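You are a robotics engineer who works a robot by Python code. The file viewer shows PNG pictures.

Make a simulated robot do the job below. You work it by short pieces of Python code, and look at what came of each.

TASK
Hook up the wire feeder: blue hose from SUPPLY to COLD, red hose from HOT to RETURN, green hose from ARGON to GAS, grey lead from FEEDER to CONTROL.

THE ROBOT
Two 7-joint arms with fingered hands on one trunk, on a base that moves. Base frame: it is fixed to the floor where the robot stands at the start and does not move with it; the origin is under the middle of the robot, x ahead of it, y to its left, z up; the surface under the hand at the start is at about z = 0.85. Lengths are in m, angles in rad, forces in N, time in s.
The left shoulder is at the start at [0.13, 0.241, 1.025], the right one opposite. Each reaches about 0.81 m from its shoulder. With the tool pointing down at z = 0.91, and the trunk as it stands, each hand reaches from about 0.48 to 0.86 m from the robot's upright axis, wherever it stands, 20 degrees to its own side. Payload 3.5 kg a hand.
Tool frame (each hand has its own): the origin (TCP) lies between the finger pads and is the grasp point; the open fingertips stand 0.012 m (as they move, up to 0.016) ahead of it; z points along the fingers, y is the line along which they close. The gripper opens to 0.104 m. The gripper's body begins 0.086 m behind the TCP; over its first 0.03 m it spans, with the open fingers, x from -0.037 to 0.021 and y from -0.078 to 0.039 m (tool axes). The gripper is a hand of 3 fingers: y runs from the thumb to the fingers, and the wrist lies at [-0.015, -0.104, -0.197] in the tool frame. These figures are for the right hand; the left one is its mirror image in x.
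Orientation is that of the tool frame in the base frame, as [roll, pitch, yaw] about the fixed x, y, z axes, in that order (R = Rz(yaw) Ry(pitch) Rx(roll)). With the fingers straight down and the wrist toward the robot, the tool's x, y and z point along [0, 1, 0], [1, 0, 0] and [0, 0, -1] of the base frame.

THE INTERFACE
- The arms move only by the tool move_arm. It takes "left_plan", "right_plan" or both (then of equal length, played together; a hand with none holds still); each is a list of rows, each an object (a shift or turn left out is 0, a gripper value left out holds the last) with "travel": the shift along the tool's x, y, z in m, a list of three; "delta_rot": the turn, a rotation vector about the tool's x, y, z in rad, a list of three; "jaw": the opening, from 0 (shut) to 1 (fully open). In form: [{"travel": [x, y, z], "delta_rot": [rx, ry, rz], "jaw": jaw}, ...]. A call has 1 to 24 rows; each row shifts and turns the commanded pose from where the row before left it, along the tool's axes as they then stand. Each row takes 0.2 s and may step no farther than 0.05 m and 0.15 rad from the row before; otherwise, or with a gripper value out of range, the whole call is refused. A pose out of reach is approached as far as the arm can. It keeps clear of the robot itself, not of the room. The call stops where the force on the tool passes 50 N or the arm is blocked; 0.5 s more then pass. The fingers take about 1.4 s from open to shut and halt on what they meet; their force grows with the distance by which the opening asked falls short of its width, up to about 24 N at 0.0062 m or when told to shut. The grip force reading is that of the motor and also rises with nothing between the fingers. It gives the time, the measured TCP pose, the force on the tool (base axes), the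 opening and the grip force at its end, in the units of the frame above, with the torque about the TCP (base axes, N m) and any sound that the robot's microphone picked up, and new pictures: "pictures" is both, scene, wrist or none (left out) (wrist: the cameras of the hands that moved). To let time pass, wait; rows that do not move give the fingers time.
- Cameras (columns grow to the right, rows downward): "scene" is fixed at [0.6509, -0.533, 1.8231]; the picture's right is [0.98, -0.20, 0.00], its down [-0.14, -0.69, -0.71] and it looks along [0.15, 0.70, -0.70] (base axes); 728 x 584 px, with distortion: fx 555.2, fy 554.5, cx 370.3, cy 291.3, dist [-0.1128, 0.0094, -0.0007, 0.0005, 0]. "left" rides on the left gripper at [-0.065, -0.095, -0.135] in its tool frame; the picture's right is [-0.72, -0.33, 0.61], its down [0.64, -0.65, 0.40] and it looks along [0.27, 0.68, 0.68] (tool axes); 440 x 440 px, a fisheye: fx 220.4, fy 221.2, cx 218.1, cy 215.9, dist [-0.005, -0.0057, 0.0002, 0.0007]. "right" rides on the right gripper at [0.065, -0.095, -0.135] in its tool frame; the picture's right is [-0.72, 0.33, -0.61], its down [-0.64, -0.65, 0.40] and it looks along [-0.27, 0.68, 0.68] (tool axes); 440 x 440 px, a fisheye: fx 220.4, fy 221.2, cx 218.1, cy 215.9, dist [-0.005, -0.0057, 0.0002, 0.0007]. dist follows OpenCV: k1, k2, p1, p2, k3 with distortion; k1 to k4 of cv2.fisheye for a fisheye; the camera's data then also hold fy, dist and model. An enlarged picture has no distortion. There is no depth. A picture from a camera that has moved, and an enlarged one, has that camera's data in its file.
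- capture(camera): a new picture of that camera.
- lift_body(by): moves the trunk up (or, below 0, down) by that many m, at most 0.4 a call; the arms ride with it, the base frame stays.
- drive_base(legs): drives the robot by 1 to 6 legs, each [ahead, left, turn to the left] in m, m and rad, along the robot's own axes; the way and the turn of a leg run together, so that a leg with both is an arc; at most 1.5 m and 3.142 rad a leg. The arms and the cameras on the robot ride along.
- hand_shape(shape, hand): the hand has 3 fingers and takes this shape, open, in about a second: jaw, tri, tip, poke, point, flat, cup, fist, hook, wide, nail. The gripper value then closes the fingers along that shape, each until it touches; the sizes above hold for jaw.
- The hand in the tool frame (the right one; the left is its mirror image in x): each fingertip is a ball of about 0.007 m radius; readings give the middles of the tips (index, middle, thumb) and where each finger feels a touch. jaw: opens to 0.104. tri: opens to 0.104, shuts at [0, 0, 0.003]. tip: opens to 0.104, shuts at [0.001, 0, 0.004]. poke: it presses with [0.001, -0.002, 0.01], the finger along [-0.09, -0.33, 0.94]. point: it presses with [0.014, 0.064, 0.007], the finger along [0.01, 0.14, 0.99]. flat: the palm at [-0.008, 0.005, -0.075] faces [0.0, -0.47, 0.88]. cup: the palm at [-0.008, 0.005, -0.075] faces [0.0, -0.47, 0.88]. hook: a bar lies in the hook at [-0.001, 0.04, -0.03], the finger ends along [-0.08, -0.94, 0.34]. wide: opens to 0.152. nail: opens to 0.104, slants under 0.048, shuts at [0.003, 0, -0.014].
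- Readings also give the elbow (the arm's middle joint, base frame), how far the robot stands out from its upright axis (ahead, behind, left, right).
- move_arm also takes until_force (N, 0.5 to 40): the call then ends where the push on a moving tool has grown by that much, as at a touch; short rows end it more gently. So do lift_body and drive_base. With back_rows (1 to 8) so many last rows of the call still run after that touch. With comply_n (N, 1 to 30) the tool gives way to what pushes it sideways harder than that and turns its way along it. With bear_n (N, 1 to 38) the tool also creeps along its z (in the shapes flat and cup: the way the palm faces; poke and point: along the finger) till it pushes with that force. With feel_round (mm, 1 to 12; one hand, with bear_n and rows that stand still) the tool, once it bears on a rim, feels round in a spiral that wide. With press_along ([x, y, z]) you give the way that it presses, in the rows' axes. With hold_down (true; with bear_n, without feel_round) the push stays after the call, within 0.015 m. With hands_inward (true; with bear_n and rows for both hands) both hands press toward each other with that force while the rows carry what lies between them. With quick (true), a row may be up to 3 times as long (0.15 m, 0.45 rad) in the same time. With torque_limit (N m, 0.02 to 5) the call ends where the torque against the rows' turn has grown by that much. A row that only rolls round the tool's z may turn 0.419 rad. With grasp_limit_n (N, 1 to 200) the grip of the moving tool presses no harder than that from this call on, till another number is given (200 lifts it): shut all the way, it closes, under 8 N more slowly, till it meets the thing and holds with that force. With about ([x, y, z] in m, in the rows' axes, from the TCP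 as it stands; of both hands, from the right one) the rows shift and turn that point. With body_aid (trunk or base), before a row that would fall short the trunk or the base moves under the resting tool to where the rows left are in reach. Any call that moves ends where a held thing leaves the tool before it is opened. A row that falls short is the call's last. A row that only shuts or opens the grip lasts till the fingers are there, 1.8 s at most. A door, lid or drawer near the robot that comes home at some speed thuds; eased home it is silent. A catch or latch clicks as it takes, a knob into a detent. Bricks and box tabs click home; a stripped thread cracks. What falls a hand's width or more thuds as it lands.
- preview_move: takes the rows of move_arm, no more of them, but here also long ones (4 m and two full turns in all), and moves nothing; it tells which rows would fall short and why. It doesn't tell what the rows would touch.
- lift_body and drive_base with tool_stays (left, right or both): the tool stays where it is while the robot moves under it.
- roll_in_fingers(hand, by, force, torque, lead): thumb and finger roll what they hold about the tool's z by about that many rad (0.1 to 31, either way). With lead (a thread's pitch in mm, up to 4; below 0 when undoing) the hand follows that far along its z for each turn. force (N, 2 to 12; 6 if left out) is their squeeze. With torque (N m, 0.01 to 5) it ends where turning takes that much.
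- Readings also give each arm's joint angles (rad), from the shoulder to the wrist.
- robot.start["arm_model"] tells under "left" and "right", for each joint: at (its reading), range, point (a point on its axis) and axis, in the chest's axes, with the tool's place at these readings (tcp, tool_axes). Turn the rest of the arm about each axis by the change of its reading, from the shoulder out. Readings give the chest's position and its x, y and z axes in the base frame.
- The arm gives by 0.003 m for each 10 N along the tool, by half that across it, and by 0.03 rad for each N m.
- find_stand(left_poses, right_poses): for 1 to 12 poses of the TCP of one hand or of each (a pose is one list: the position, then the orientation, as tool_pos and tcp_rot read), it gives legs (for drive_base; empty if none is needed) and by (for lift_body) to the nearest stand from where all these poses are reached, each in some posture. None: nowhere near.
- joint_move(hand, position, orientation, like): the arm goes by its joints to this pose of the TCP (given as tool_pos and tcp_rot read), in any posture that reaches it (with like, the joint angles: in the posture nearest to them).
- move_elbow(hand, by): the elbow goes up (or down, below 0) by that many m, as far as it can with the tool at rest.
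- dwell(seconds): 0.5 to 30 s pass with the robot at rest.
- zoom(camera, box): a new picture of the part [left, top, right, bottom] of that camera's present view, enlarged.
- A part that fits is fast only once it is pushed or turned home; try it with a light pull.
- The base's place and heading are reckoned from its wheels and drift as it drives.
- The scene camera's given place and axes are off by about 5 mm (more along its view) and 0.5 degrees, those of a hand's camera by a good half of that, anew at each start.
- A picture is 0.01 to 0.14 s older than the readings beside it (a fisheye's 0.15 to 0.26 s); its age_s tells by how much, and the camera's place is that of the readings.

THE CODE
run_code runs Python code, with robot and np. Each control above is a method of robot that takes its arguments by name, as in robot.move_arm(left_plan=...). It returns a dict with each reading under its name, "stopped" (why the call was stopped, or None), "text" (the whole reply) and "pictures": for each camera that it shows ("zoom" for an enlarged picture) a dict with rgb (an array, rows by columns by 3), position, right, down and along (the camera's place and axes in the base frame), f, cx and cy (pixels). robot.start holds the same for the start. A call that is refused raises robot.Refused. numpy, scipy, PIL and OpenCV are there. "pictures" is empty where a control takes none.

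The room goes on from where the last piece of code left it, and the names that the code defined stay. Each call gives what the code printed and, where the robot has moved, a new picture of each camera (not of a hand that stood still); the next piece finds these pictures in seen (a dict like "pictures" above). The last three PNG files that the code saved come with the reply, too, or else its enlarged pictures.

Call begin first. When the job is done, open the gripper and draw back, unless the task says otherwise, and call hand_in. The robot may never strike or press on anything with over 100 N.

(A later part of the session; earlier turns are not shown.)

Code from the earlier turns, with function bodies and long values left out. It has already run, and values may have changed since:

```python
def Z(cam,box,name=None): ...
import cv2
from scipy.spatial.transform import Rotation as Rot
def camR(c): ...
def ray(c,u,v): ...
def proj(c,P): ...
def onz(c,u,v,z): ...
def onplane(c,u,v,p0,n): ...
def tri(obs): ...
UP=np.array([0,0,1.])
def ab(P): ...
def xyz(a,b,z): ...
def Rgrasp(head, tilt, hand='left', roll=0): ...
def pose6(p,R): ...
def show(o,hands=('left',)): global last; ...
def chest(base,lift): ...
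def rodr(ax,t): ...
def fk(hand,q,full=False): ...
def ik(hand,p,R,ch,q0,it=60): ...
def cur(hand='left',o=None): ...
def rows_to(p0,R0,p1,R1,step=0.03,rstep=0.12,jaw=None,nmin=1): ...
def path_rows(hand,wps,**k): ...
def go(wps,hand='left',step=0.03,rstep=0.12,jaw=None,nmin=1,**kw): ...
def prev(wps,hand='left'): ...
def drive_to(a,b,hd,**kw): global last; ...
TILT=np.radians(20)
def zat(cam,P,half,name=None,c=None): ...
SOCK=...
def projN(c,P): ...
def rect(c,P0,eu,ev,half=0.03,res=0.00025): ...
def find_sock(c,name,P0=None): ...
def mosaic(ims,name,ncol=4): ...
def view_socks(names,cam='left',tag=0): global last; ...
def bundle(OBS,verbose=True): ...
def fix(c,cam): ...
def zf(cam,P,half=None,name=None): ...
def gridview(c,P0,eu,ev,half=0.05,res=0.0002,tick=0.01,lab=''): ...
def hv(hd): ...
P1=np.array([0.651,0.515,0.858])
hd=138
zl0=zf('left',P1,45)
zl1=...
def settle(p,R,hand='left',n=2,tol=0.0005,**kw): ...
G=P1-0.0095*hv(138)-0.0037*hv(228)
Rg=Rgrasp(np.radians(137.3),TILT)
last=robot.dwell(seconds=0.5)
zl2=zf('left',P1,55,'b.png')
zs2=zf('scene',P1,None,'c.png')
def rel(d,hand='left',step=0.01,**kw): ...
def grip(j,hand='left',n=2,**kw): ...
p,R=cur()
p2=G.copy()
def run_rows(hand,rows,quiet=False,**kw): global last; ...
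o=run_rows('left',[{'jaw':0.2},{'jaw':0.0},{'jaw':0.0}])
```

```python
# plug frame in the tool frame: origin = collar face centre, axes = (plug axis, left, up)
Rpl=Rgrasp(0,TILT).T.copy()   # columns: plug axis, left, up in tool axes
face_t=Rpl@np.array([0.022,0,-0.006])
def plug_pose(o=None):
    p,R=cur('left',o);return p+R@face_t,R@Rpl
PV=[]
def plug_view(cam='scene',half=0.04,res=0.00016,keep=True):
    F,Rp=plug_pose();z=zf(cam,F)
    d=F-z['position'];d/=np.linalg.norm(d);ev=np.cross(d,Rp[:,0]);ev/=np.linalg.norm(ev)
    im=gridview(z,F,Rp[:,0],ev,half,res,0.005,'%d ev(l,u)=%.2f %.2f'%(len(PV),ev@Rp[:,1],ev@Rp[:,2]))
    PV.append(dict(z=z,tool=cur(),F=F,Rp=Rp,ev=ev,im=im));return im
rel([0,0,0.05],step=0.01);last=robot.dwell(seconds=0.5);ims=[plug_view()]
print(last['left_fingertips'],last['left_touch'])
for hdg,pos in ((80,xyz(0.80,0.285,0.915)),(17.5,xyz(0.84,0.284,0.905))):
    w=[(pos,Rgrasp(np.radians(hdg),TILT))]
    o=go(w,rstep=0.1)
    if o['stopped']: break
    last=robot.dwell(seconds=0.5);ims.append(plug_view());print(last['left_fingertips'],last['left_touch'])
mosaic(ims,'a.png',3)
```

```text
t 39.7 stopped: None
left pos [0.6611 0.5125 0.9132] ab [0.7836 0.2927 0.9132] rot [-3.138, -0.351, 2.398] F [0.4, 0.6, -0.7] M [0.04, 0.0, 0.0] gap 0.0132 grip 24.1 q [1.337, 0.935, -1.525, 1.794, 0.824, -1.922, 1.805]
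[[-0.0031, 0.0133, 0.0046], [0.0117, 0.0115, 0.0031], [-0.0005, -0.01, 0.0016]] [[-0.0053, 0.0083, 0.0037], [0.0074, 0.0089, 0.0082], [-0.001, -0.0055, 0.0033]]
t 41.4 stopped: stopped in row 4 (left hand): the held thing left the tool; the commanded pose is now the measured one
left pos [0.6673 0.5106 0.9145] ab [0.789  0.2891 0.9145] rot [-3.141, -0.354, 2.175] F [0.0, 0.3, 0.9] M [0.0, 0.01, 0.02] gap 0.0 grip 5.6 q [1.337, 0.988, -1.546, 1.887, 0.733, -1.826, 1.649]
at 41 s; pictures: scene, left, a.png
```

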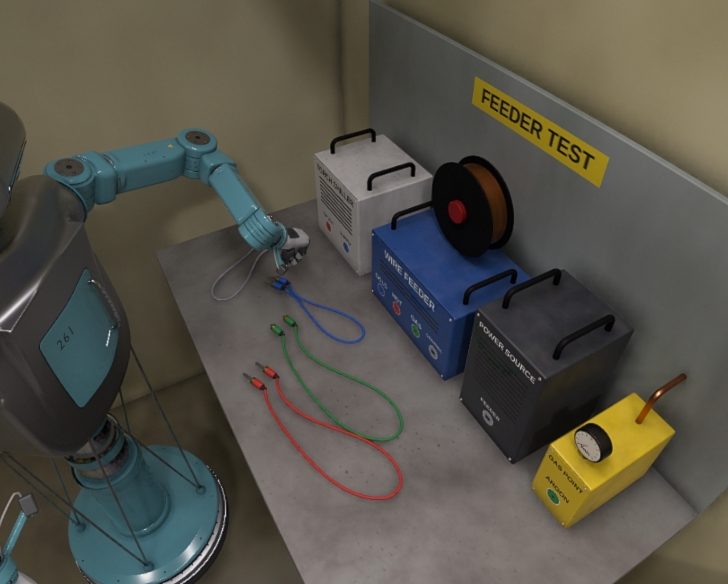

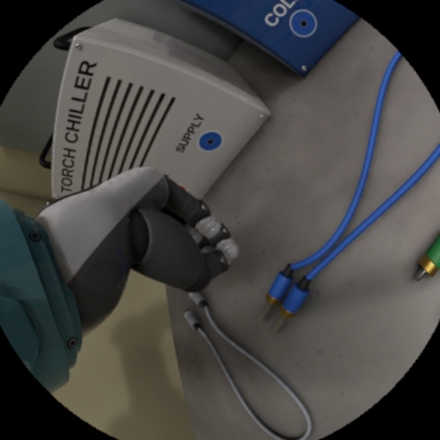

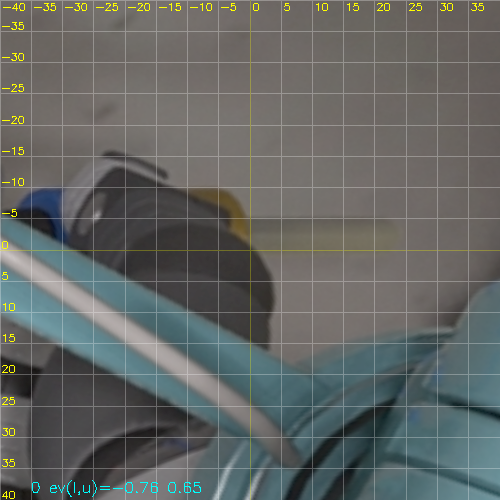

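```python
go([(xyz(0.76,0.22,0.98),Rgrasp(np.radians(17.5),TILT))],quiet=True)
ims=[]
for sh in ('tri','nail','tip'):
    o=robot.hand_shape(shape=sh,hand='left');last=o;print(sh,o['left_fingertips'],o['left_finger_gap'])
    for j in (0.45,0.3,0.2,0.12):
        o=run_rows('left',[{'jaw':j}]*2,quiet=True);print('  ',j,o['left_fingertips'],o['left_finger_gap'])
    ims.append(zf('left',cur()[0],60)['rgb']);ims.append(cv2.resize(zf('scene',cur()[0]+[0,0,0.03])['rgb'][:,74:655],(440,440)))
mosaic([ims[i] for i in (0,2,4,1,3,5)],'a.png',3)
```

```text
tri [[-0.0079, 0.0564, 0.0043], [0.0094, 0.0539, 0.0054], [-0.0002, -0.0551, 0.0033]] 0.0959
   0.45 [[-0.009, 0.0299, 0.0039], [0.0089, 0.0294, 0.0044], [-0.0007, -0.0308, 0.0025]] 0.0462
   0.3 [[-0.0094, 0.0208, 0.0035], [0.009, 0.0237, 0.0039], [-0.0004, -0.0233, 0.0027]] 0.0309
   0.2 [[-0.0082, 0.0159, 0.0046], [0.0084, 0.0158, 0.0039], [0.0001, -0.0145, 0.0017]] 0.0191
   0.12 [[-0.0092, 0.0136, 0.0034], [0.0092, 0.0128, 0.0038], [0.0001, -0.0129, 0.0032]] 0.0115
nail [[-0.0022, 0.0579, 0.0021], [0.0094, -0.0038, -0.045], [-0.0006, -0.0585, 0.0024]] 0.0911
   0.45 [[-0.0014, 0.0298, -0.014], [0.0093, -0.0032, -0.0476], [-0.0013, -0.0306, -0.0137]] 0.0445
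   0.3 [[-0.0017, 0.0202, -0.0144], [0.0096, -0.0047, -0.048], [-0.002, -0.0214, -0.0152]] 0.0293
   0.2 [[-0.0038, 0.018, -0.0131], [0.0089, -0.0038, -0.0469], [-0.0031, -0.018, -0.015]] 0.021
   0.12 [[-0.0028, 0.0138, -0.0121], [0.0089, -0.0038, -0.0469], [-0.002, -0.0142, -0.0146]] 0.0126
tip [[0.0, 0.057, 0.0027], [0.0089, -0.0038, -0.0469], [-0.0014, -0.0581, 0.0023]] 0.0981
   0.45 [[-0.0004, 0.0313, 0.0045], [0.0089, -0.0038, -0.0469], [0.0003, -0.0307, 0.0025]] 0.0443
   0.3 [[-0.0006, 0.022, 0.0041], [0.0089, -0.0038, -0.0469], [0.0006, -0.0217, 0.0034]] 0.0286
   0.2 [[0.0, 0.0177, 0.0044], [0.0089, -0.0038, -0.0469], [0.0003, -0.0179, 0.0032]] 0.02
   0.12 [[-0.0005, 0.0122, 0.0037], [0.0089, -0.0038, -0.0469], [0.0002, -0.0138, 0.0025]] 0.0127
at 66 s; pictures: scene, left, a.png
```

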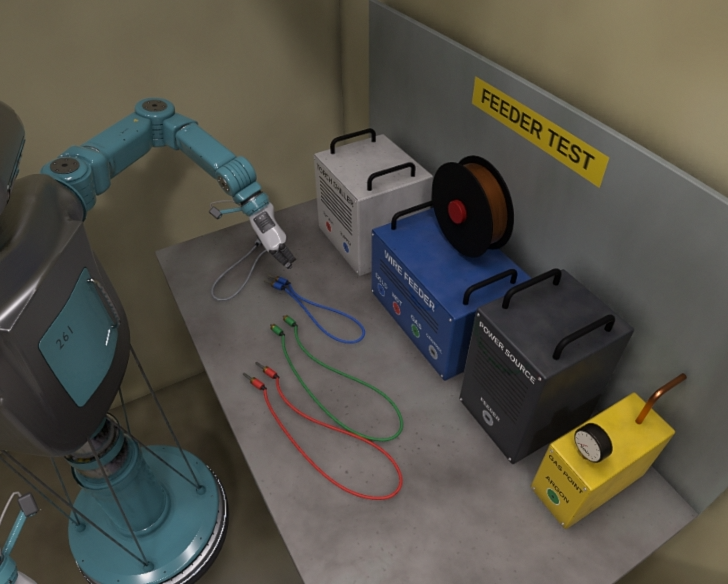

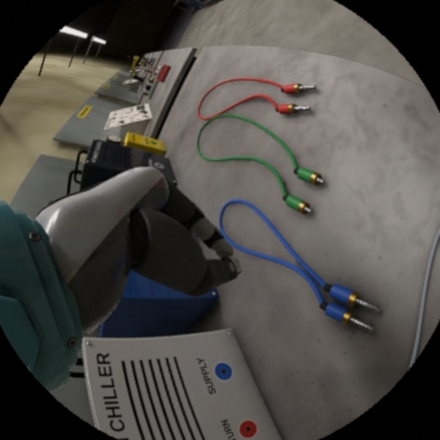

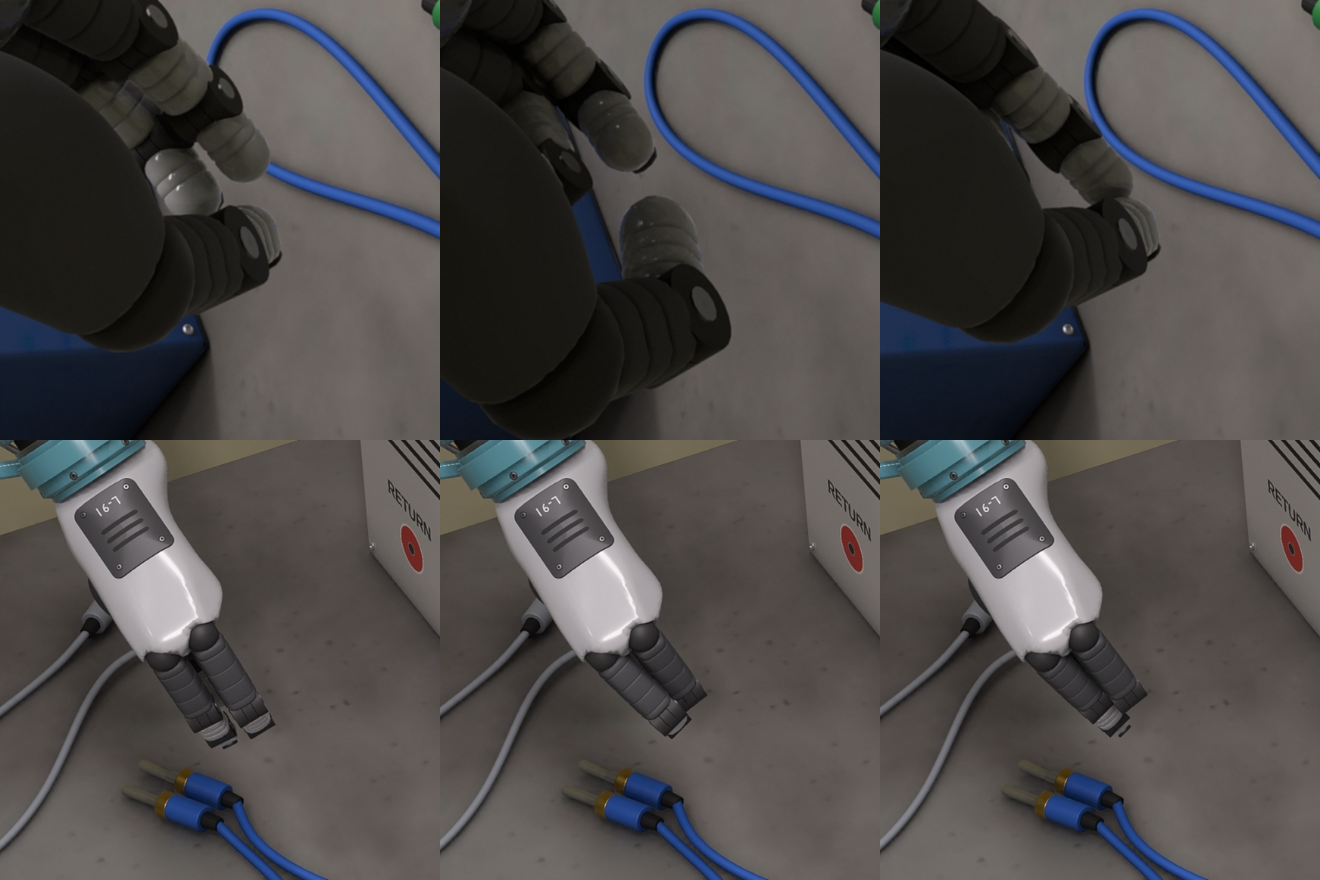

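```python
ZAX=0.8595
PINS=dict(blue=0.029,red=0.029,green=0.010,grey=0.012)
def draw_plug(im,c,P0,eu,ev,res,F,ax,pin=0.029,col=(255,0,255)):
    n=im.shape[0];nrm=np.cross(eu,ev);e1=np.cross(UP,ax);e1/=np.linalg.norm(e1);e2=np.cross(ax,e1);th=np.linspace(0,2*np.pi,40)
    def px(P):
        d=P-c['position'];Q=c['position']+d*(((P0-c['position'])@nrm)/(d@nrm))[:,None]
        return np.stack([(Q-P0)@eu,(Q-P0)@ev],1)/res+(n-1)/2
    circ=lambda u,r:px(F+u*ax+r*(np.cos(th)[:,None]*e1+np.sin(th)[:,None]*e2))
    for a_,b_ in (((-0.030,.0075),(0,.0075)),((0,.0031),(pin,.0031)),((-0.040,.003),(-0.030,.0048))):
        h=cv2.convexHull(np.round(np.r_[circ(*a_),circ(*b_)]*16).astype(np.int32));cv2.polylines(im,[h],True,col,1,cv2.LINE_AA,4)
    return im
def topview(c,F,hd,pin=0.029,half=0.05,res=0.0002,lab='',draw=True):
    F=np.array(F,float);im=gridview(c,F,hv(hd),-hv(hd+90),half,res,0.01,lab)
    return draw_plug(im,c,F,hv(hd),-hv(hd+90),res,F,hv(hd),pin) if draw else im
def shift(F,hd,u,v): return np.array(F)+u*1e-3*hv(hd)-v*1e-3*hv(hd+90)
TILT=np.radians(28)
F=np.array([0.628,0.512,ZAX]);hd=140
last=robot.dwell(seconds=0.5);zl0=zf('left',F,45)
w=[(F-0.017*hv(hd)+[0,0,0.09],Rgrasp(np.radians(90),np.radians(20))),(F-0.017*hv(hd)+[0,0,0.08],Rgrasp(np.radians(hd),TILT))]
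o=prev(w)
go(w,jaw=0.3);last=robot.dwell(seconds=0.5);zl1=zf('left',F,50);zs1=zf('scene',F)
mosaic([topview(z,F,hd) for z in (zl0,zl1,zs1)],'a.png',3)
```

```text
PREVIEW every row is in reach
left fingertips at the last pose, as now bent (base frame): [[0.648, 0.513, 0.936], [0.65, 0.49, 0.986], [0.631, 0.492, 0.937]]
t 70.4 stopped: None
left pos [0.6408 0.503  0.9416] ab [0.7614 0.2897 0.9416] rot [3.141, -0.493, 2.442] F [0.4, -0.4, 0.0] M [0.02, 0.01, -0.03] gap 0.0287 grip 0.1 q [1.536, 0.848, -1.735, 1.766, 1.031, -2.018, 1.869]
at 71 s; pictures: scene, left, a.png
```

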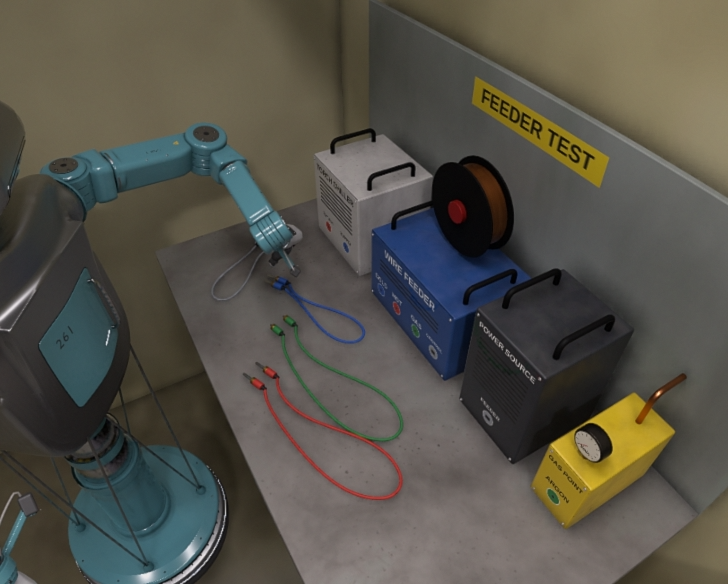

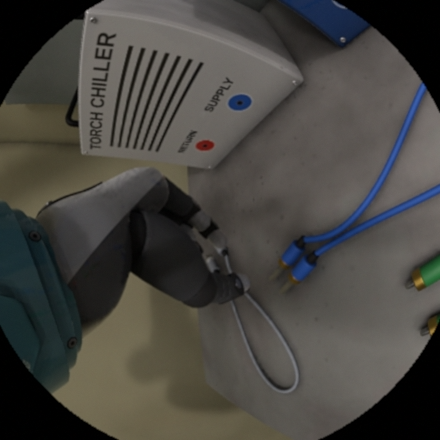

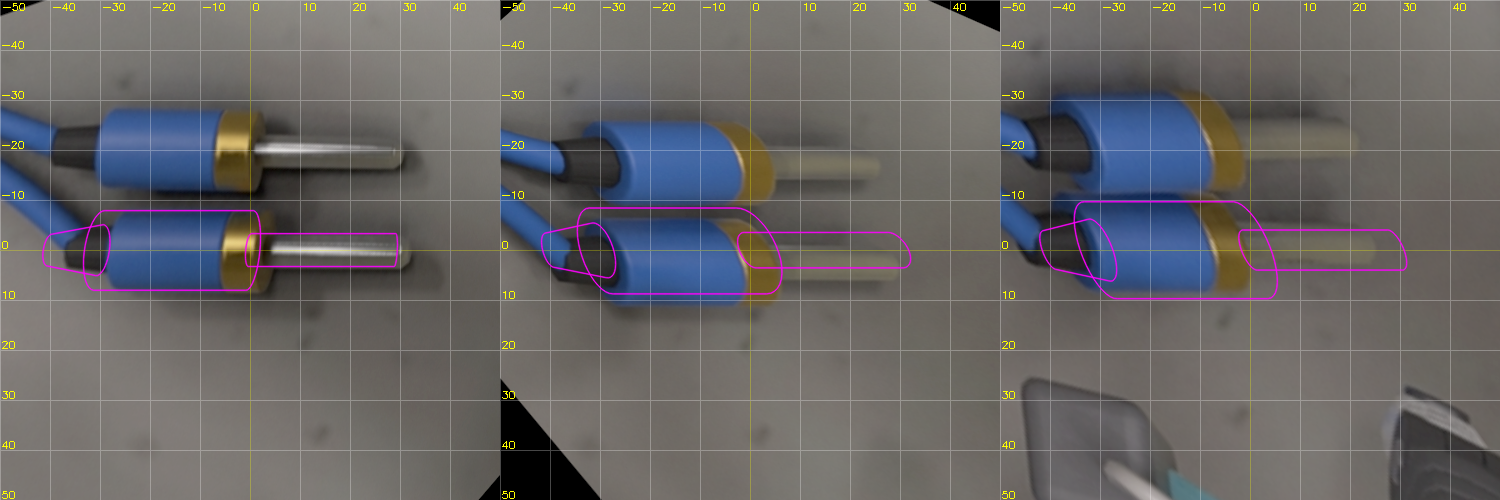

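```python
G=shift(F,hd,19.5,3.8);Rg=Rgrasp(np.radians(hd),np.radians(10))
p=G.copy();p[2]=0.885
go([(p+[0,0,0.03],Rg),(p,Rg)],jaw=0.13,step=0.015);settle(p,Rg,n=1)
last=robot.dwell(seconds=0.5);zl1=zf('left',F,45)
p=G.copy();p[2]=0.860
o=go([(p,None)],step=0.003,until_force=2.5);print(o['left_fingertips'])
zl2=zf('left',cur()[0],45,'b.png');zs2=zf('scene',F,None,'c.png')
mosaic([topview(z,F,hd) for z in (zl1,zl2,zs2)],'a.png',3)
```

```text
t 72.6 stopped: None
left pos [0.6159 0.5265 0.8831] ab [0.7446 0.3195 0.8831] rot [-3.139, -0.169, 2.44] F [0.0, -0.8, -0.8] M [-0.01, -0.02, -0.02] gap 0.0109 grip 0.2 q [1.45, 1.103, -1.827, 2.054, 0.805, -1.716, 2.147]
settled err mm [ 0.8953 -0.3453  0.7   ] rot deg [-0.3163 -0.1479 -0.2875] [1.454, 1.105, -1.824, 2.059, 0.808, -1.721, 2.145]
t 76.1 stopped: stopped in row 9 (left hand): the force on the tool changed by as much as was asked; the commanded pose now lies on the row's line, as far along as the tool got
left pos [0.6148 0.5284 0.8631] ab [0.7441 0.3217 0.8631] rot [-3.141, -0.169, 2.438] F [-0.5, 0.3, 0.4] M [0.01, 0.0, -0.02] gap 0.0131 grip 0.1 q [1.447, 1.082, -1.887, 2.026, 0.784, -1.669, 2.182]
[[-0.0011, 0.012, 0.0038], [0.0085, -0.0048, -0.0464], [0.0005, -0.0155, 0.0034]]
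at 76 s; pictures: scene, left, b.png, c.png, a.png
```

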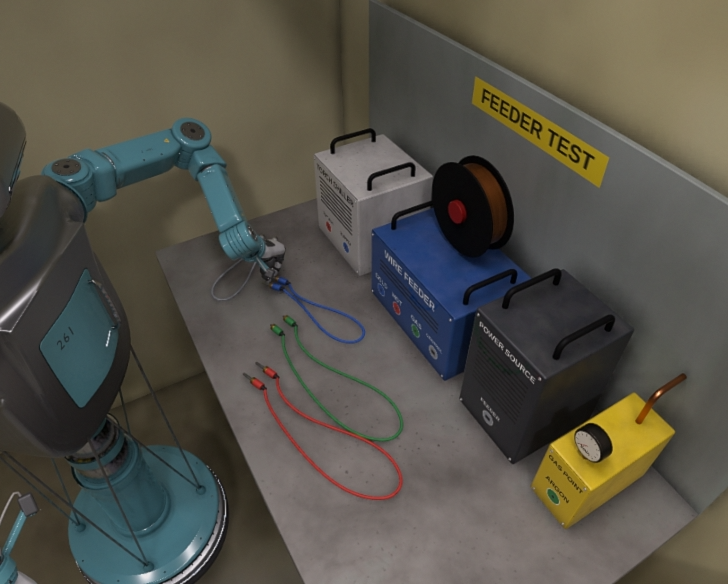

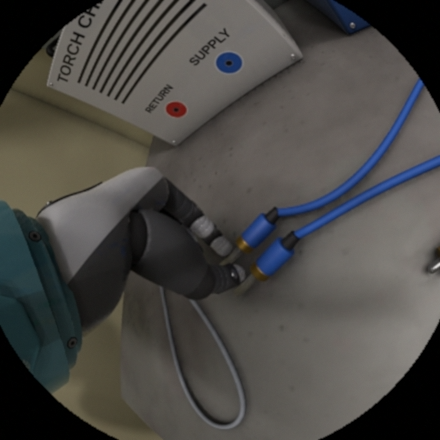

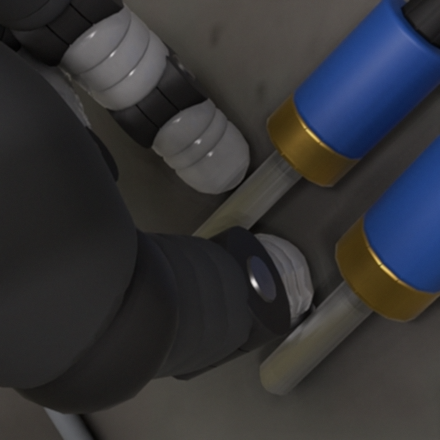

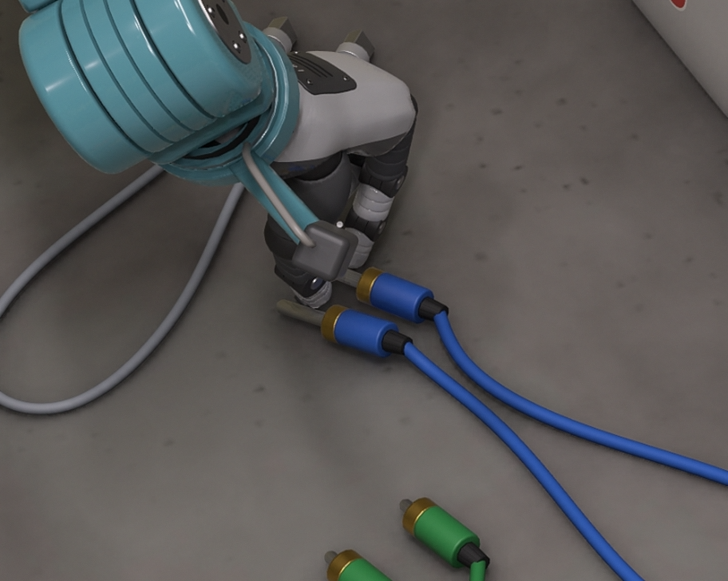

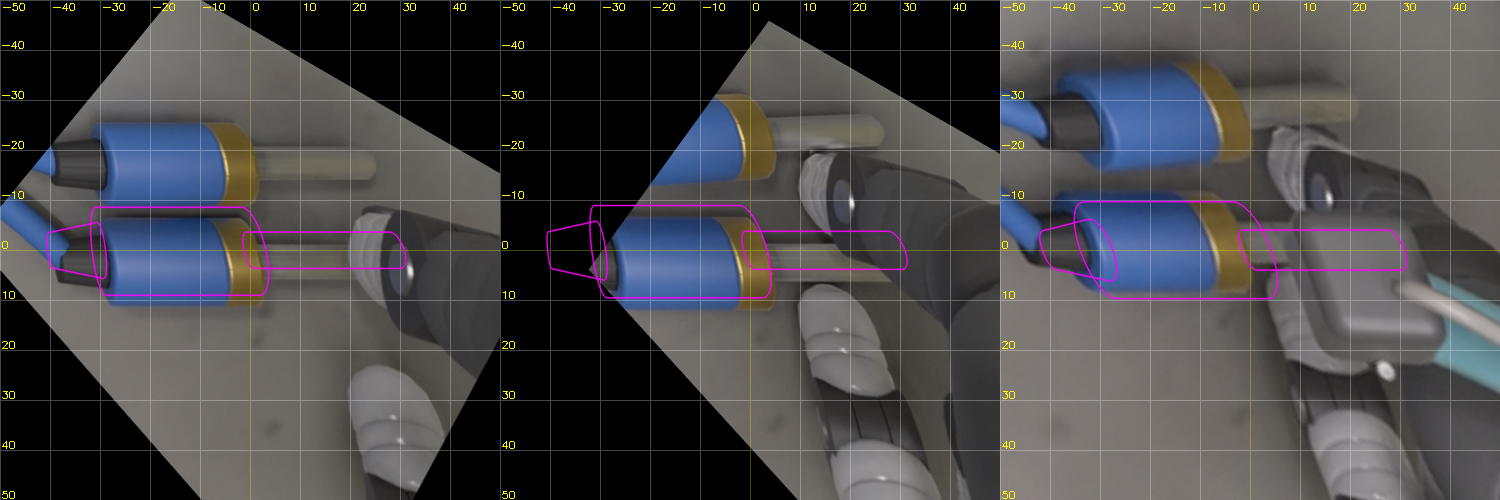

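```python
rel([0,0,0.001],quiet=True)
grip(0.0,grasp_limit_n=8)
o=rel(-0.035*hv(hd+90),step=0.005)
grip(0.2)
rel([0,0,0.03],quiet=True)
F=shift(F,hd,1.0,2.4+35)
Rg=Rgrasp(np.radians(hd),TILT)
go([(F-0.017*hv(hd)+[0,0,0.05],Rg)],jaw=0.3);last=robot.dwell(seconds=0.5);zl1=zf('left',F-0.01*hv(hd),50);zs1=zf('scene',F)
mosaic([topview(z,F,hd) for z in (zl1,zs1)],'a.png',3)
```

```text
t 78.4 stopped: None
left pos [0.6142 0.5281 0.8649] ab [0.7435 0.3216 0.8649] rot [-3.141, -0.169, 2.44] F [0.1, 0.4, 3.0] M [0.01, 0.02, -0.01] gap 0.0025 grip 4.6 q [1.45, 1.086, -1.885, 2.03, 0.785, -1.672, 2.18]
[[-0.0016, 0.0036, 0.0025], [0.0095, -0.0046, -0.0542], [-0.0003, -0.005, 0.0004]] {'left_touch': [[-0.0024, 0.0006, 0.0046], None, [-0.0004, -0.0014, 0.0054]]}
t 80.4 stopped: None
left pos [0.637  0.5529 0.8645] ab [0.7726 0.3385 0.8645] rot [-3.139, -0.174, 2.444] F [-0.6, -0.9, 5.2] M [-0.05, 0.04, -0.01] gap 0.0026 grip 8.0 q [1.456, 1.124, -1.871, 1.941, 0.784, -1.602, 2.075]
t 82.4 stopped: None
left pos [0.637  0.5529 0.8646] ab [0.7726 0.3385 0.8646] rot [-3.141, -0.174, 2.444] F [-0.3, -0.5, -1.0] M [-0.01, -0.01, 0.02] gap 0.0189 grip 0.0 q [1.456, 1.122, -1.871, 1.943, 0.782, -1.606, 2.077]
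[[-0.0006, 0.0178, 0.0043], [0.0098, -0.0036, -0.0483], [-0.0015, -0.0192, 0.0024]] {}
t 84.9 stopped: None
left pos [0.662  0.5298 0.9095] ab [0.7896 0.309  0.9095] rot [-3.141, -0.49, 2.443] F [0.0, -0.1, -1.2] M [0.0, -0.01, 0.01] gap 0.0278 grip 0.1 q [1.536, 0.86, -1.82, 1.648, 0.993, -1.874, 1.803]
at 85 s; pictures: scene, left, a.png
```

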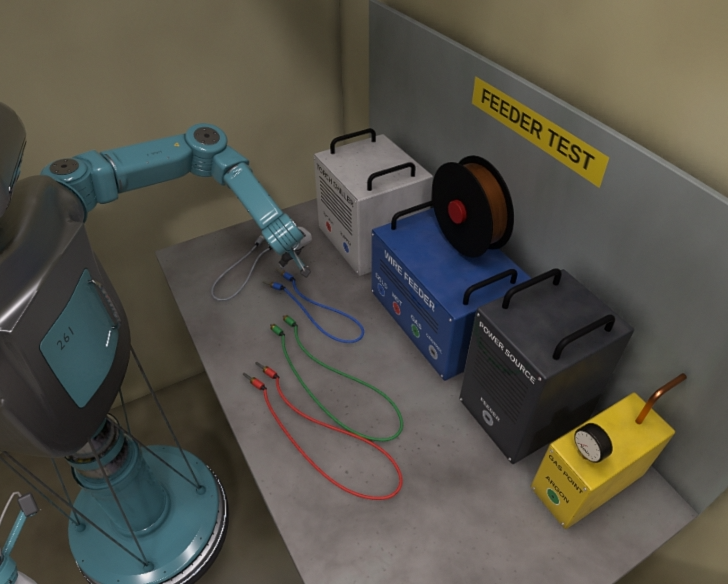

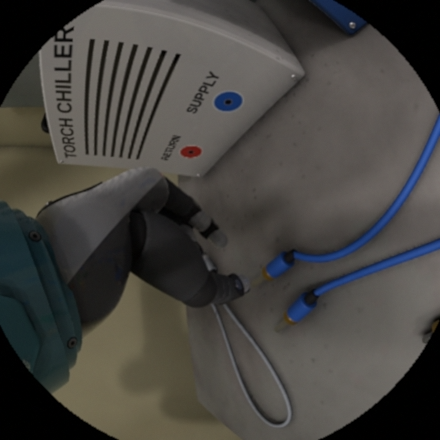

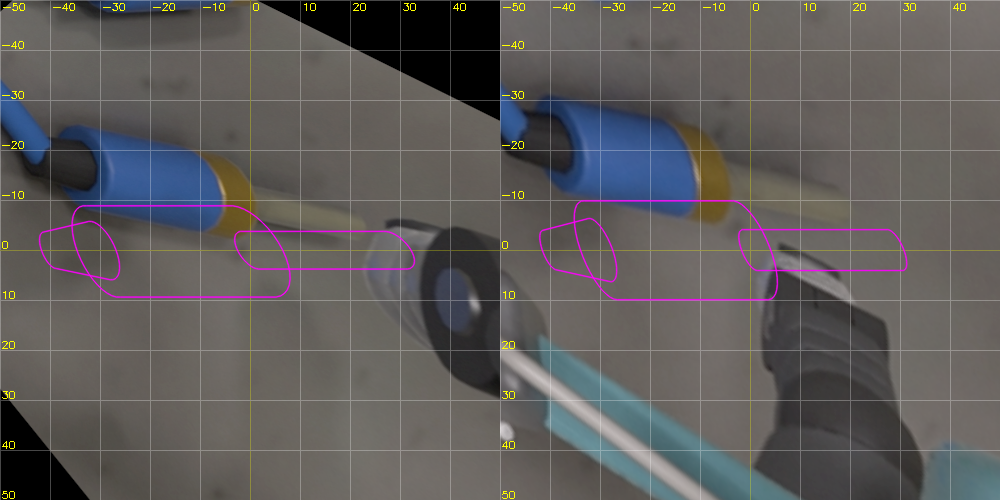

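```python
from scipy.optimize import minimize
def colmask(rgb,colour):
    I=rgb.astype(float)+2;s=I.sum(2);r_,g_,b_=I[...,0]/s,I[...,1]/s,I[...,2]/s
    gold=(b_<0.23)&(g_>0.29)&(r_>0.40)
    body={'blue':b_>0.44,'red':(r_>0.50)&(g_<0.28),'green':(g_>0.42)&(r_<0.32)}[colour]
    return body,gold
def frame(ax):
    e1=np.cross(UP,ax);e1/=np.linalg.norm(e1);return e1,np.cross(ax,e1)
TH=np.linspace(0,2*np.pi,36,endpoint=False)
def hullpx(c,F,ax,u0,r0,u1,r1):
    e1,e2=frame(ax);ring=np.cos(TH)[:,None]*e1+np.sin(TH)[:,None]*e2
    return cv2.convexHull(np.round(projN(c,np.r_[F+u0*ax+r0*ring,F+u1*ax+r1*ring])*16).astype(np.int32))
def labels(c,F,ax):
    h,w=c['rgb'].shape[:2];L=np.zeros((h,w,3),np.uint8)
    parts=[((-0.0065,.0075,0,.0075),(0,255,0)),((-0.030,.0075,-0.0065,.0075),(255,0,0)),((-0.040,.0033,-0.030,.0047),(0,0,0))]
    if (c['position']-F)@ax>0: parts=parts[::-1]
    for a_,col in parts: cv2.fillConvexPoly(L,hullpx(c,F,ax,*a_),col,cv2.LINE_AA,4)
    return L
def fit_table(c,F,hd,colour):
    body,gold=colmask(c['rgb'],colour);Sb=(body*2.-1).astype(np.float32);Sg=(gold*2.-1).astype(np.float32)
    Sb=cv2.GaussianBlur(Sb,(0,0),1.5);Sg=cv2.GaussianBlur(Sg,(0,0),1.5)
    def par(x): 
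        C=shift(F,hd,x[0]-15,x[1]);return C+0.015*hv(hd+x[2]),hd+x[2]
    def cost(x):
        F2,h2=par(x);L=labels(c,F2,hv(h2))/np.float32(255)
        return -((L[...,0]*Sb).sum()+(L[...,1]*Sg).sum())/max(1,L[...,:2].sum())
    best=None
    for s0 in (4,1.5):
        x0=np.zeros(3) if best is None else best.x
        best=minimize(cost,x0,method='Nelder-Mead',options=dict(initial_simplex=np.r_[[x0],x0+np.diag([s0,s0,s0*2])],xatol=0.05,fatol=1e-4))
    F2,h2=par(best.x);print('fit',best.x,'score',-best.fun,'F',F2,ab(F2),'hd',h2);return F2,h2
F,hd=fit_table(zl1,shift(F,hd,-5,-10),128.5,'blue')
mosaic([topview(z,F,hd) for z in (zl1,zs1)],'a.png',3)
```

```text
fit [-1.3299 -0.7397 -1.5232] score 0.7432863712310791 F [0.6492 0.5292 0.8595] [0.7772 0.3122 0.8595] hd 126.97679112232996
at 85 s; pictures: a.png
```

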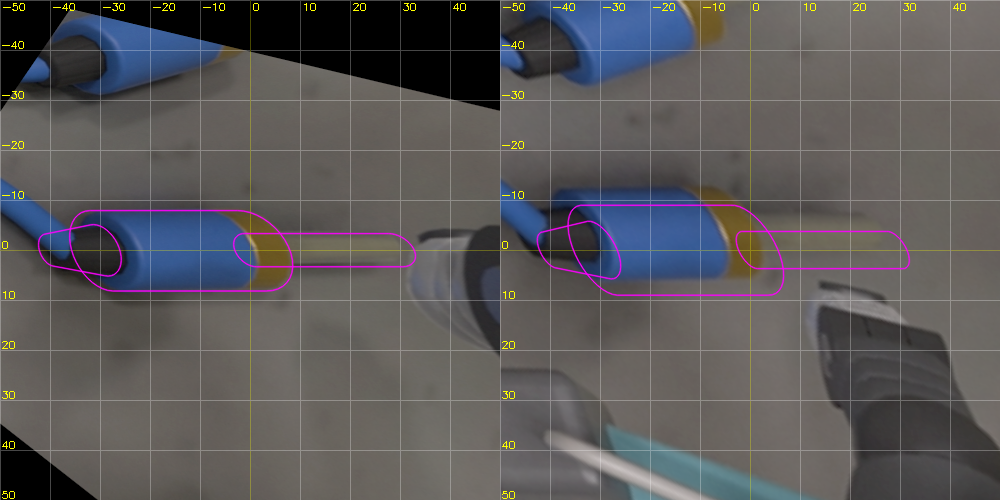

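```python
def descend_on(F,hd,back=0.0195,jaw=0.25,tilt=None,roll=0):
    tilt=TILT if tilt is None else tilt
    G=F-back*hv(hd);Rg=Rgrasp(np.radians(hd),tilt,roll=roll)
    p=G.copy();p[2]=0.885
    o=go([(p,Rg)],jaw=jaw,step=0.015,quiet=True)
    if o['stopped']: return o
    settle(p,Rg,n=1)
    p=G.copy();p[2]=0.857
    o=go([(p,None)],step=0.003,until_force=2.5)
    print('off mm',(cur()[0]-G)@hv(hd)*1000,-(cur()[0]-G)@hv(hd+90)*1000);return o
hd=127.7
descend_on(F,hd)
za_=zf('left',cur()[0],40)
grip(0.0,grasp_limit_n=15)
zb_=zf('left',cur()[0],40)
rel([0,0,0.012],step=0.004)
for i in range(3):
    last=robot.dwell(seconds=2);print(last['left_finger_gap'],last['left_grip_force'],last['left_fingertips'],last.get('left_touch'))
zc_=zf('left',cur()[0],40)
mosaic([z['rgb'] for z in (za_,zb_,zc_)],'a.png',3);zs2=zf('scene',F,None,'b.png')
```

```text
settled err mm [ 1.0343 -0.2324  0.3   ] rot deg [ 0.1086 -0.0175  0.3705] [1.515, 0.845, -1.892, 1.73, 0.885, -1.778, 1.763]
t 89.4 stopped: stopped in row 10 (left hand): the force on the tool changed by as much as was asked; the commanded pose now lies on the row's line, as far along as the tool got
left pos [0.66   0.5134 0.8623] ab [0.7828 0.2939 0.8623] rot [3.14, -0.49, 2.228] F [0.1, -0.2, -1.2] M [0.0, 0.01, 0.04] gap 0.0256 grip 8.1 q [1.464, 0.822, -1.899, 1.689, 0.853, -1.738, 1.773]
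off mm 0.4498705419552722 -1.1255739018488913
t 90.3 stopped: None
left pos [0.6591 0.5125 0.8633] ab [0.7817 0.2933 0.8633] rot [3.142, -0.488, 2.227] F [0.5, -1.0, 1.4] M [0.0, -0.01, 0.02] gap 0.0147 grip 8.5 q [1.466, 0.822, -1.897, 1.689, 0.853, -1.74, 1.773]
[[-0.0011, 0.0132, 0.0035], [0.0075, -0.0032, -0.058], [0.0, -0.0145, 0.0024]] {'left_touch': [[-0.0008, 0.0073, 0.0046], None, [-0.0011, -0.0081, 0.0037]]}
t 91.5 stopped: None
left pos [0.6597 0.5123 0.8736] ab [0.7822 0.2929 0.8736] rot [3.142, -0.488, 2.227] F [0.4, -0.2, 0.5] M [0.04, 0.0, -0.01] gap 0.0159 grip 6.4 q [1.484, 0.836, -1.887, 1.714, 0.862, -1.763, 1.765]
0.0159 7.4 [[-0.0011, 0.0132, 0.0035], [0.0077, -0.0025, -0.0588], [-0.0005, -0.0135, 0.0025]] [[-0.0019, 0.0074, 0.0041], None, [-0.0003, -0.0078, 0.004]]
0.0161 7.5 [[-0.0007, 0.0119, 0.0027], [0.0077, -0.0025, -0.0588], [0.0004, -0.0142, 0.0021]] [[-0.0009, 0.0071, 0.0035], None, [-0.0003, -0.0078, 0.0044]]
0.0161 6.3 [[-0.0007, 0.0119, 0.0027], [0.0077, -0.0025, -0.0588], [0.0004, -0.0142, 0.0021]] [[-0.0006, 0.0066, 0.0037], None, [-0.0009, -0.0075, 0.0039]]
at 97 s; pictures: scene, left, a.png, b.png
```

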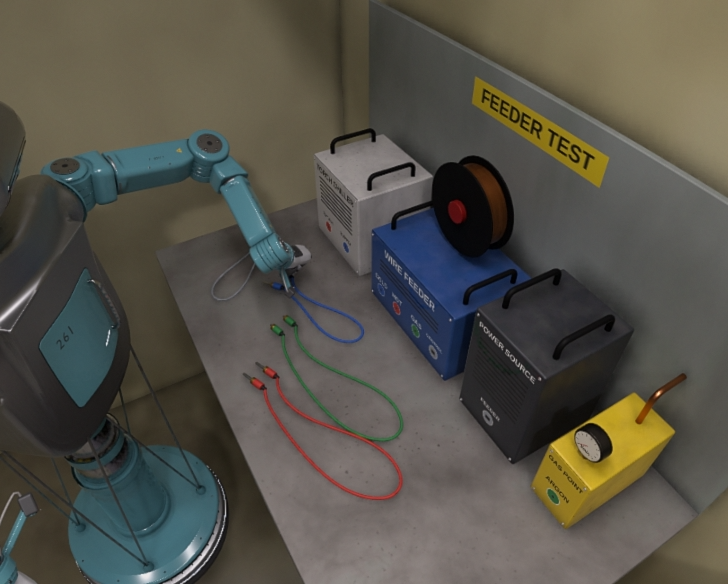

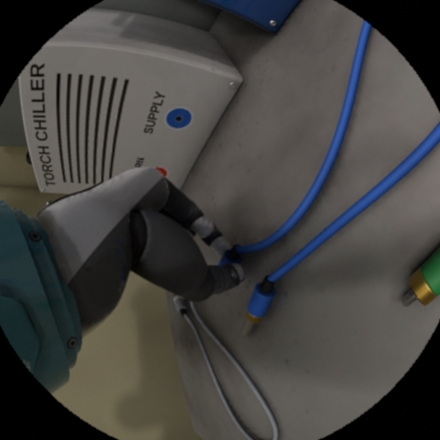

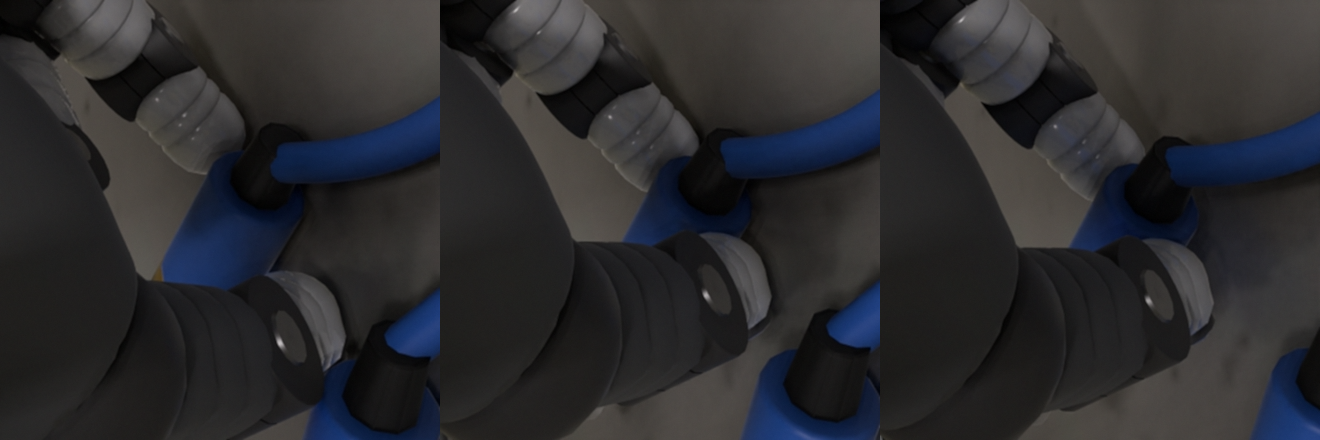

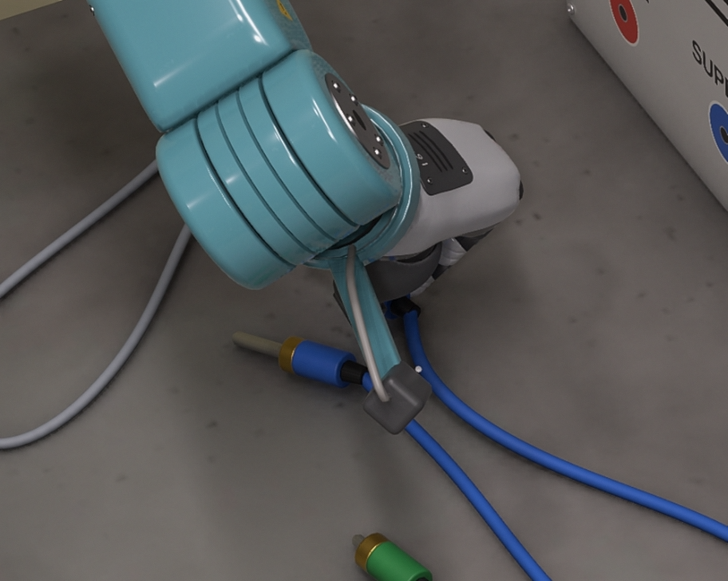

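```python
def st(): print(last['left_finger_gap'],last['left_grip_force'],last['left_fingertips'],last.get('left_touch'),last.get('left_mean force'))
grip(0.0,grasp_limit_n=30)
za_=zf('left',cur()[0],40)
for i in range(3):
    last=robot.dwell(seconds=2);st()
zc_=zf('left',cur()[0],40)
mosaic([z['rgb'] for z in (za_,zc_)],'a.png',3)
```

```text
t 98.1 stopped: None
left pos [0.6598 0.5125 0.8734] ab [0.7824 0.2931 0.8734] rot [3.14, -0.489, 2.228] F [0.2, -0.4, 0.2] M [-0.01, -0.02, 0.0] gap 0.016 grip 10.7 q [1.484, 0.834, -1.887, 1.714, 0.862, -1.763, 1.765]
[[-0.0007, 0.0119, 0.0027], [0.0077, -0.0025, -0.0588], [-0.0012, -0.0124, 0.0018]] {'left_touch': [[-0.0012, 0.0076, 0.0021], None, [-0.0007, -0.0073, 0.0029]]}
0.016 11.0 [[-0.0007, 0.0119, 0.0027], [0.0077, -0.0025, -0.0588], [-0.0012, -0.0124, 0.0018]] [[-0.0017, 0.0084, 0.0034], None, [-0.0016, -0.0084, 0.0035]] [0.17, 0.02, -0.31]
0.016 10.9 [[-0.0007, 0.0119, 0.0027], [0.0077, -0.0025, -0.0588], [-0.0012, -0.0124, 0.0018]] [[-0.0025, 0.0079, 0.0036], None, [-0.0008, -0.0072, 0.0029]] [0.03, 0.07, -0.08]
0.016 11.1 [[-0.0007, 0.0119, 0.0027], [0.0077, -0.0025, -0.0588], [-0.0012, -0.0124, 0.0018]] [[-0.0025, 0.0084, 0.0035], None, [-0.0018, -0.0081, 0.0036]] [0.13, -0.18, -0.37]
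at 104 s; pictures: scene, a.png
```

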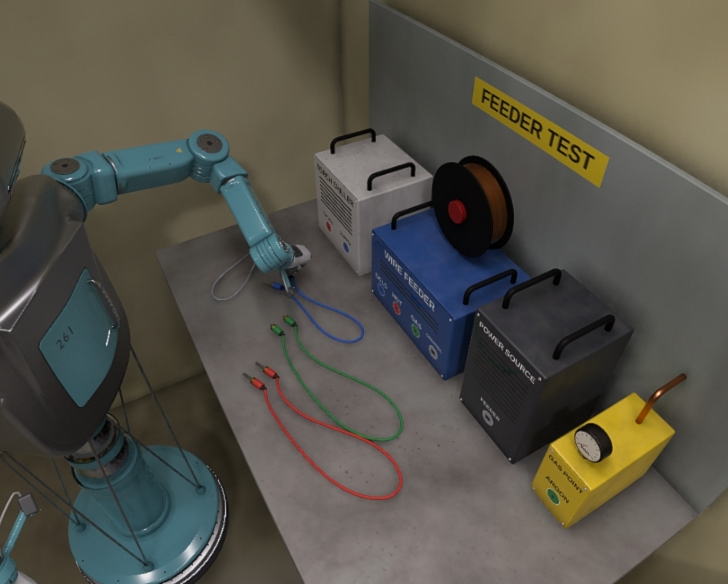

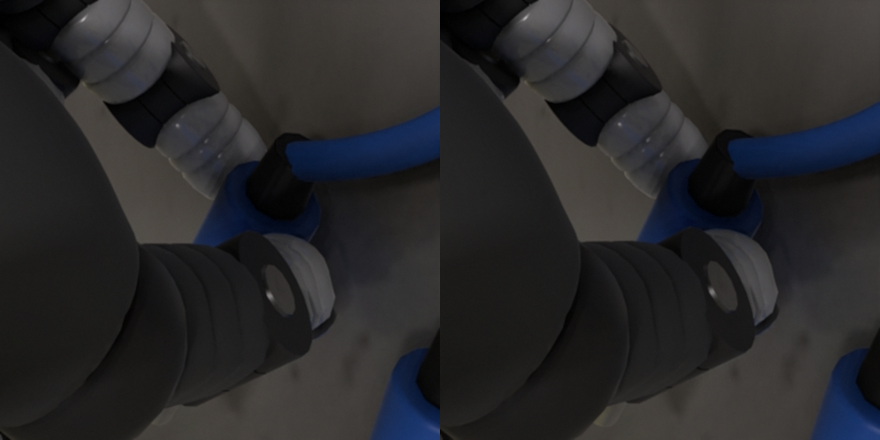

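```python
Rpl=Rgrasp(0,TILT).T.copy();face_t=Rpl@np.array([0.0195,0,-0.0038])
PV=[];ims=[]
HP=17.5
for hdg,pos in ((127.7,xyz(0.785,0.293,0.895)),(70,xyz(0.81,0.285,0.90)),(HP,xyz(0.85,0.284,0.898))):
    w=[(pos,Rgrasp(np.radians(hdg),TILT))]
    o=go(w,rstep=0.08,step=0.01)
    if o['stopped']: break
    last=robot.dwell(seconds=0.5);st()
    if hdg<100: ims.append(plug_view())
ims.append(plug_view('left'))
mosaic(ims,'a.png',3)
```

```text
t 105.1 stopped: None
left pos [0.6637 0.5133 0.8952] ab [0.7863 0.2927 0.8952] rot [3.141, -0.487, 2.227] F [0.2, -1.0, -0.8] M [0.02, 0.0, -0.01] gap 0.016 grip 10.5 q [1.522, 0.859, -1.864, 1.745, 0.881, -1.799, 1.733]
0.016 11.0 [[-0.0007, 0.0119, 0.0027], [0.0077, -0.0025, -0.0588], [-0.0012, -0.0124, 0.0018]] [[-0.0022, 0.0086, 0.0042], None, [-0.0018, -0.0082, 0.0028]] [0.21, 0.3, -0.01]
t 108.5 stopped: None
left pos [0.6873 0.5137 0.9003] ab [0.809  0.2861 0.9003] rot [-3.135, -0.493, 1.225] F [1.0, 0.0, -0.4] M [0.02, -0.02, -0.02] gap 0.0148 grip 10.5 q [1.648, 1.189, -2.066, 2.066, 0.424, -1.162, 1.08]
0.0147 10.9 [[-0.0007, 0.0119, 0.0027], [0.0077, -0.0025, -0.0588], [-0.0018, -0.0128, 0.0017]] [[-0.0008, 0.0075, 0.004], None, [-0.0021, -0.0081, 0.0033]] [-0.09, -0.33, -0.18]
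t 111.9 stopped: None
left pos [0.7274 0.5226 0.8977] ab [0.8499 0.2826 0.8977] rot [3.135, -0.489, 0.309] F [-0.3, 0.2, 0.0] M [0.0, -0.04, 0.02] gap 0.0153 grip 10.8 q [1.803, 1.351, -2.213, 1.737, 1.641, -0.258, -0.888]
0.0154 11.1 [[-0.0007, 0.0119, 0.0027], [0.0077, -0.0025, -0.0588], [0.001, -0.0113, 0.0021]] [[-0.002, 0.0062, 0.0037], None, [-0.0001, -0.0077, 0.0036]] [0.34, -0.17, -0.35]
at 113 s; pictures: scene, left, a.png
```

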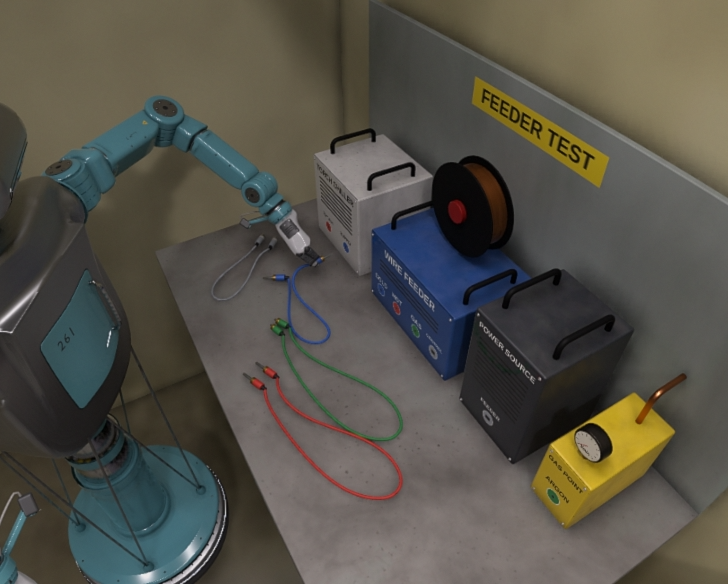

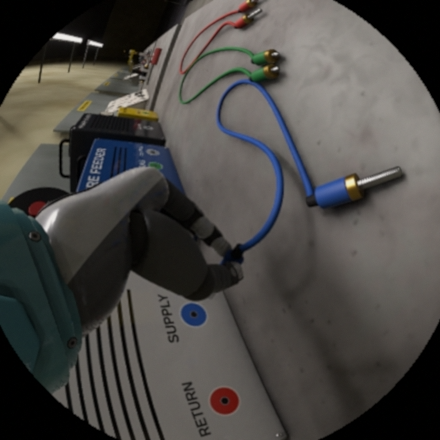

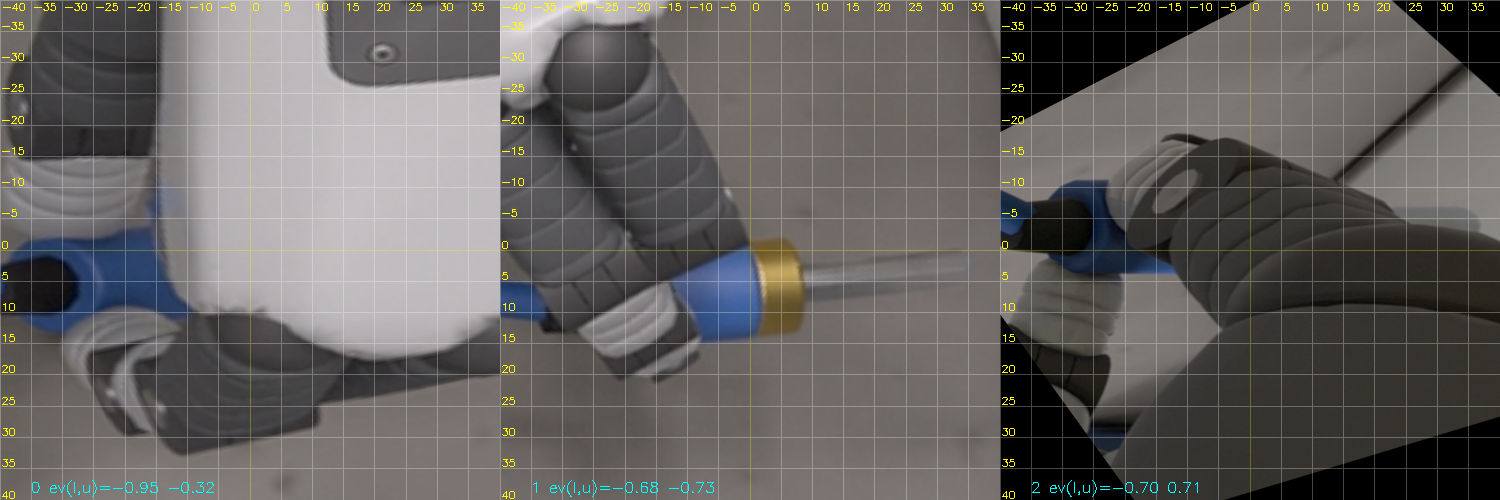

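```python
def solve_line(meas,tipu=None):
    # meas: list of (view dict,(u1,v1),(u2,v2)); result in the tool frame
    Ns=[];ds=[]
    for pv,a_,b_ in meas:
        C=pv['z']['position'];P=[pv['F']+u*1e-3*pv['Rp'][:,0]+v*1e-3*pv['ev'] for u,v in (a_,b_)]
        n=np.cross(P[0]-C,P[1]-C);n/=np.linalg.norm(n);p,R=pv['tool']
        Ns.append(R.T@n);ds.append(n@(C-p))
    Ns=np.array(Ns);ax=np.linalg.svd(Ns)[2][-1];ax*=np.sign(ax@Rpl[:,0])
    P0=np.linalg.lstsq(np.r_[Ns,[ax]],np.r_[ds,ax@face_t],rcond=None)[0]
    if tipu is not None:
        pv,(u,v)=tipu;p,R=pv['tool'];C=R.T@(pv['z']['position']-p);d=R.T@(pv['F']+u*1e-3*pv['Rp'][:,0]+v*1e-3*pv['ev']-pv['z']['position']);d/=np.linalg.norm(d)
        tt=np.linalg.lstsq(np.stack([ax,-d],1),C-P0,rcond=None)[0];P0=P0+tt[0]*ax
    print('axis (nominal frame)',Rgrasp(0,TILT)@ax,'point mm',Rgrasp(0,TILT)@P0*1000)
    return P0,ax
def set_plug(P0,ax):
    global face_t,Rpl
    l_=np.cross(Rpl[:,2],ax);l_/=np.linalg.norm(l_);Rpl=np.stack([ax,l_,np.cross(ax,l_)],1);face_t=P0
def tool_for(face,hd,pitch=0,roll=0):
    Rp=Rot.from_euler('xyz',[roll,-pitch,hd],degrees=True).as_matrix();R=Rp@Rpl.T;return face-R@face_t,R
def sock2(n,cams=('left','scene')):
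    rs=[]
    for cam in cams:
        z=zf(cam,SOCK[n]);r_,im=find_sock(z,n)
        if r_ is None: print(cam,'does not see',n);continue
        print(cam,ab(r_[0]),'%.1f %.1f'%r_[1:]);rs.append((z,*proj(z,r_[0])))
    if len(rs)>=2:
        P,e=tri(rs);print('socket',ab(P),e*1000);return P
Ps=sock2('SUP')
P0,ax=solve_line([(PV[1],(7,5.9),(33,2.9)),(PV[2],(-30,-3.5),(33,-4))],(PV[1],(6.8,5.9)))
```

```text
left [0.9432 0.2843 0.8949] 28.3 28.5
scene [0.9432 0.2838 0.8939] 27.1 28.0
socket [0.9433 0.2839 0.8944] [0.443 0.443]
axis (nominal frame) [0.9934 0.0858 0.0762] point mm [ 27.419   -1.3751 -10.6287]
at 115 s; pictures: 238_zoom.png, 240_zoom.png
```

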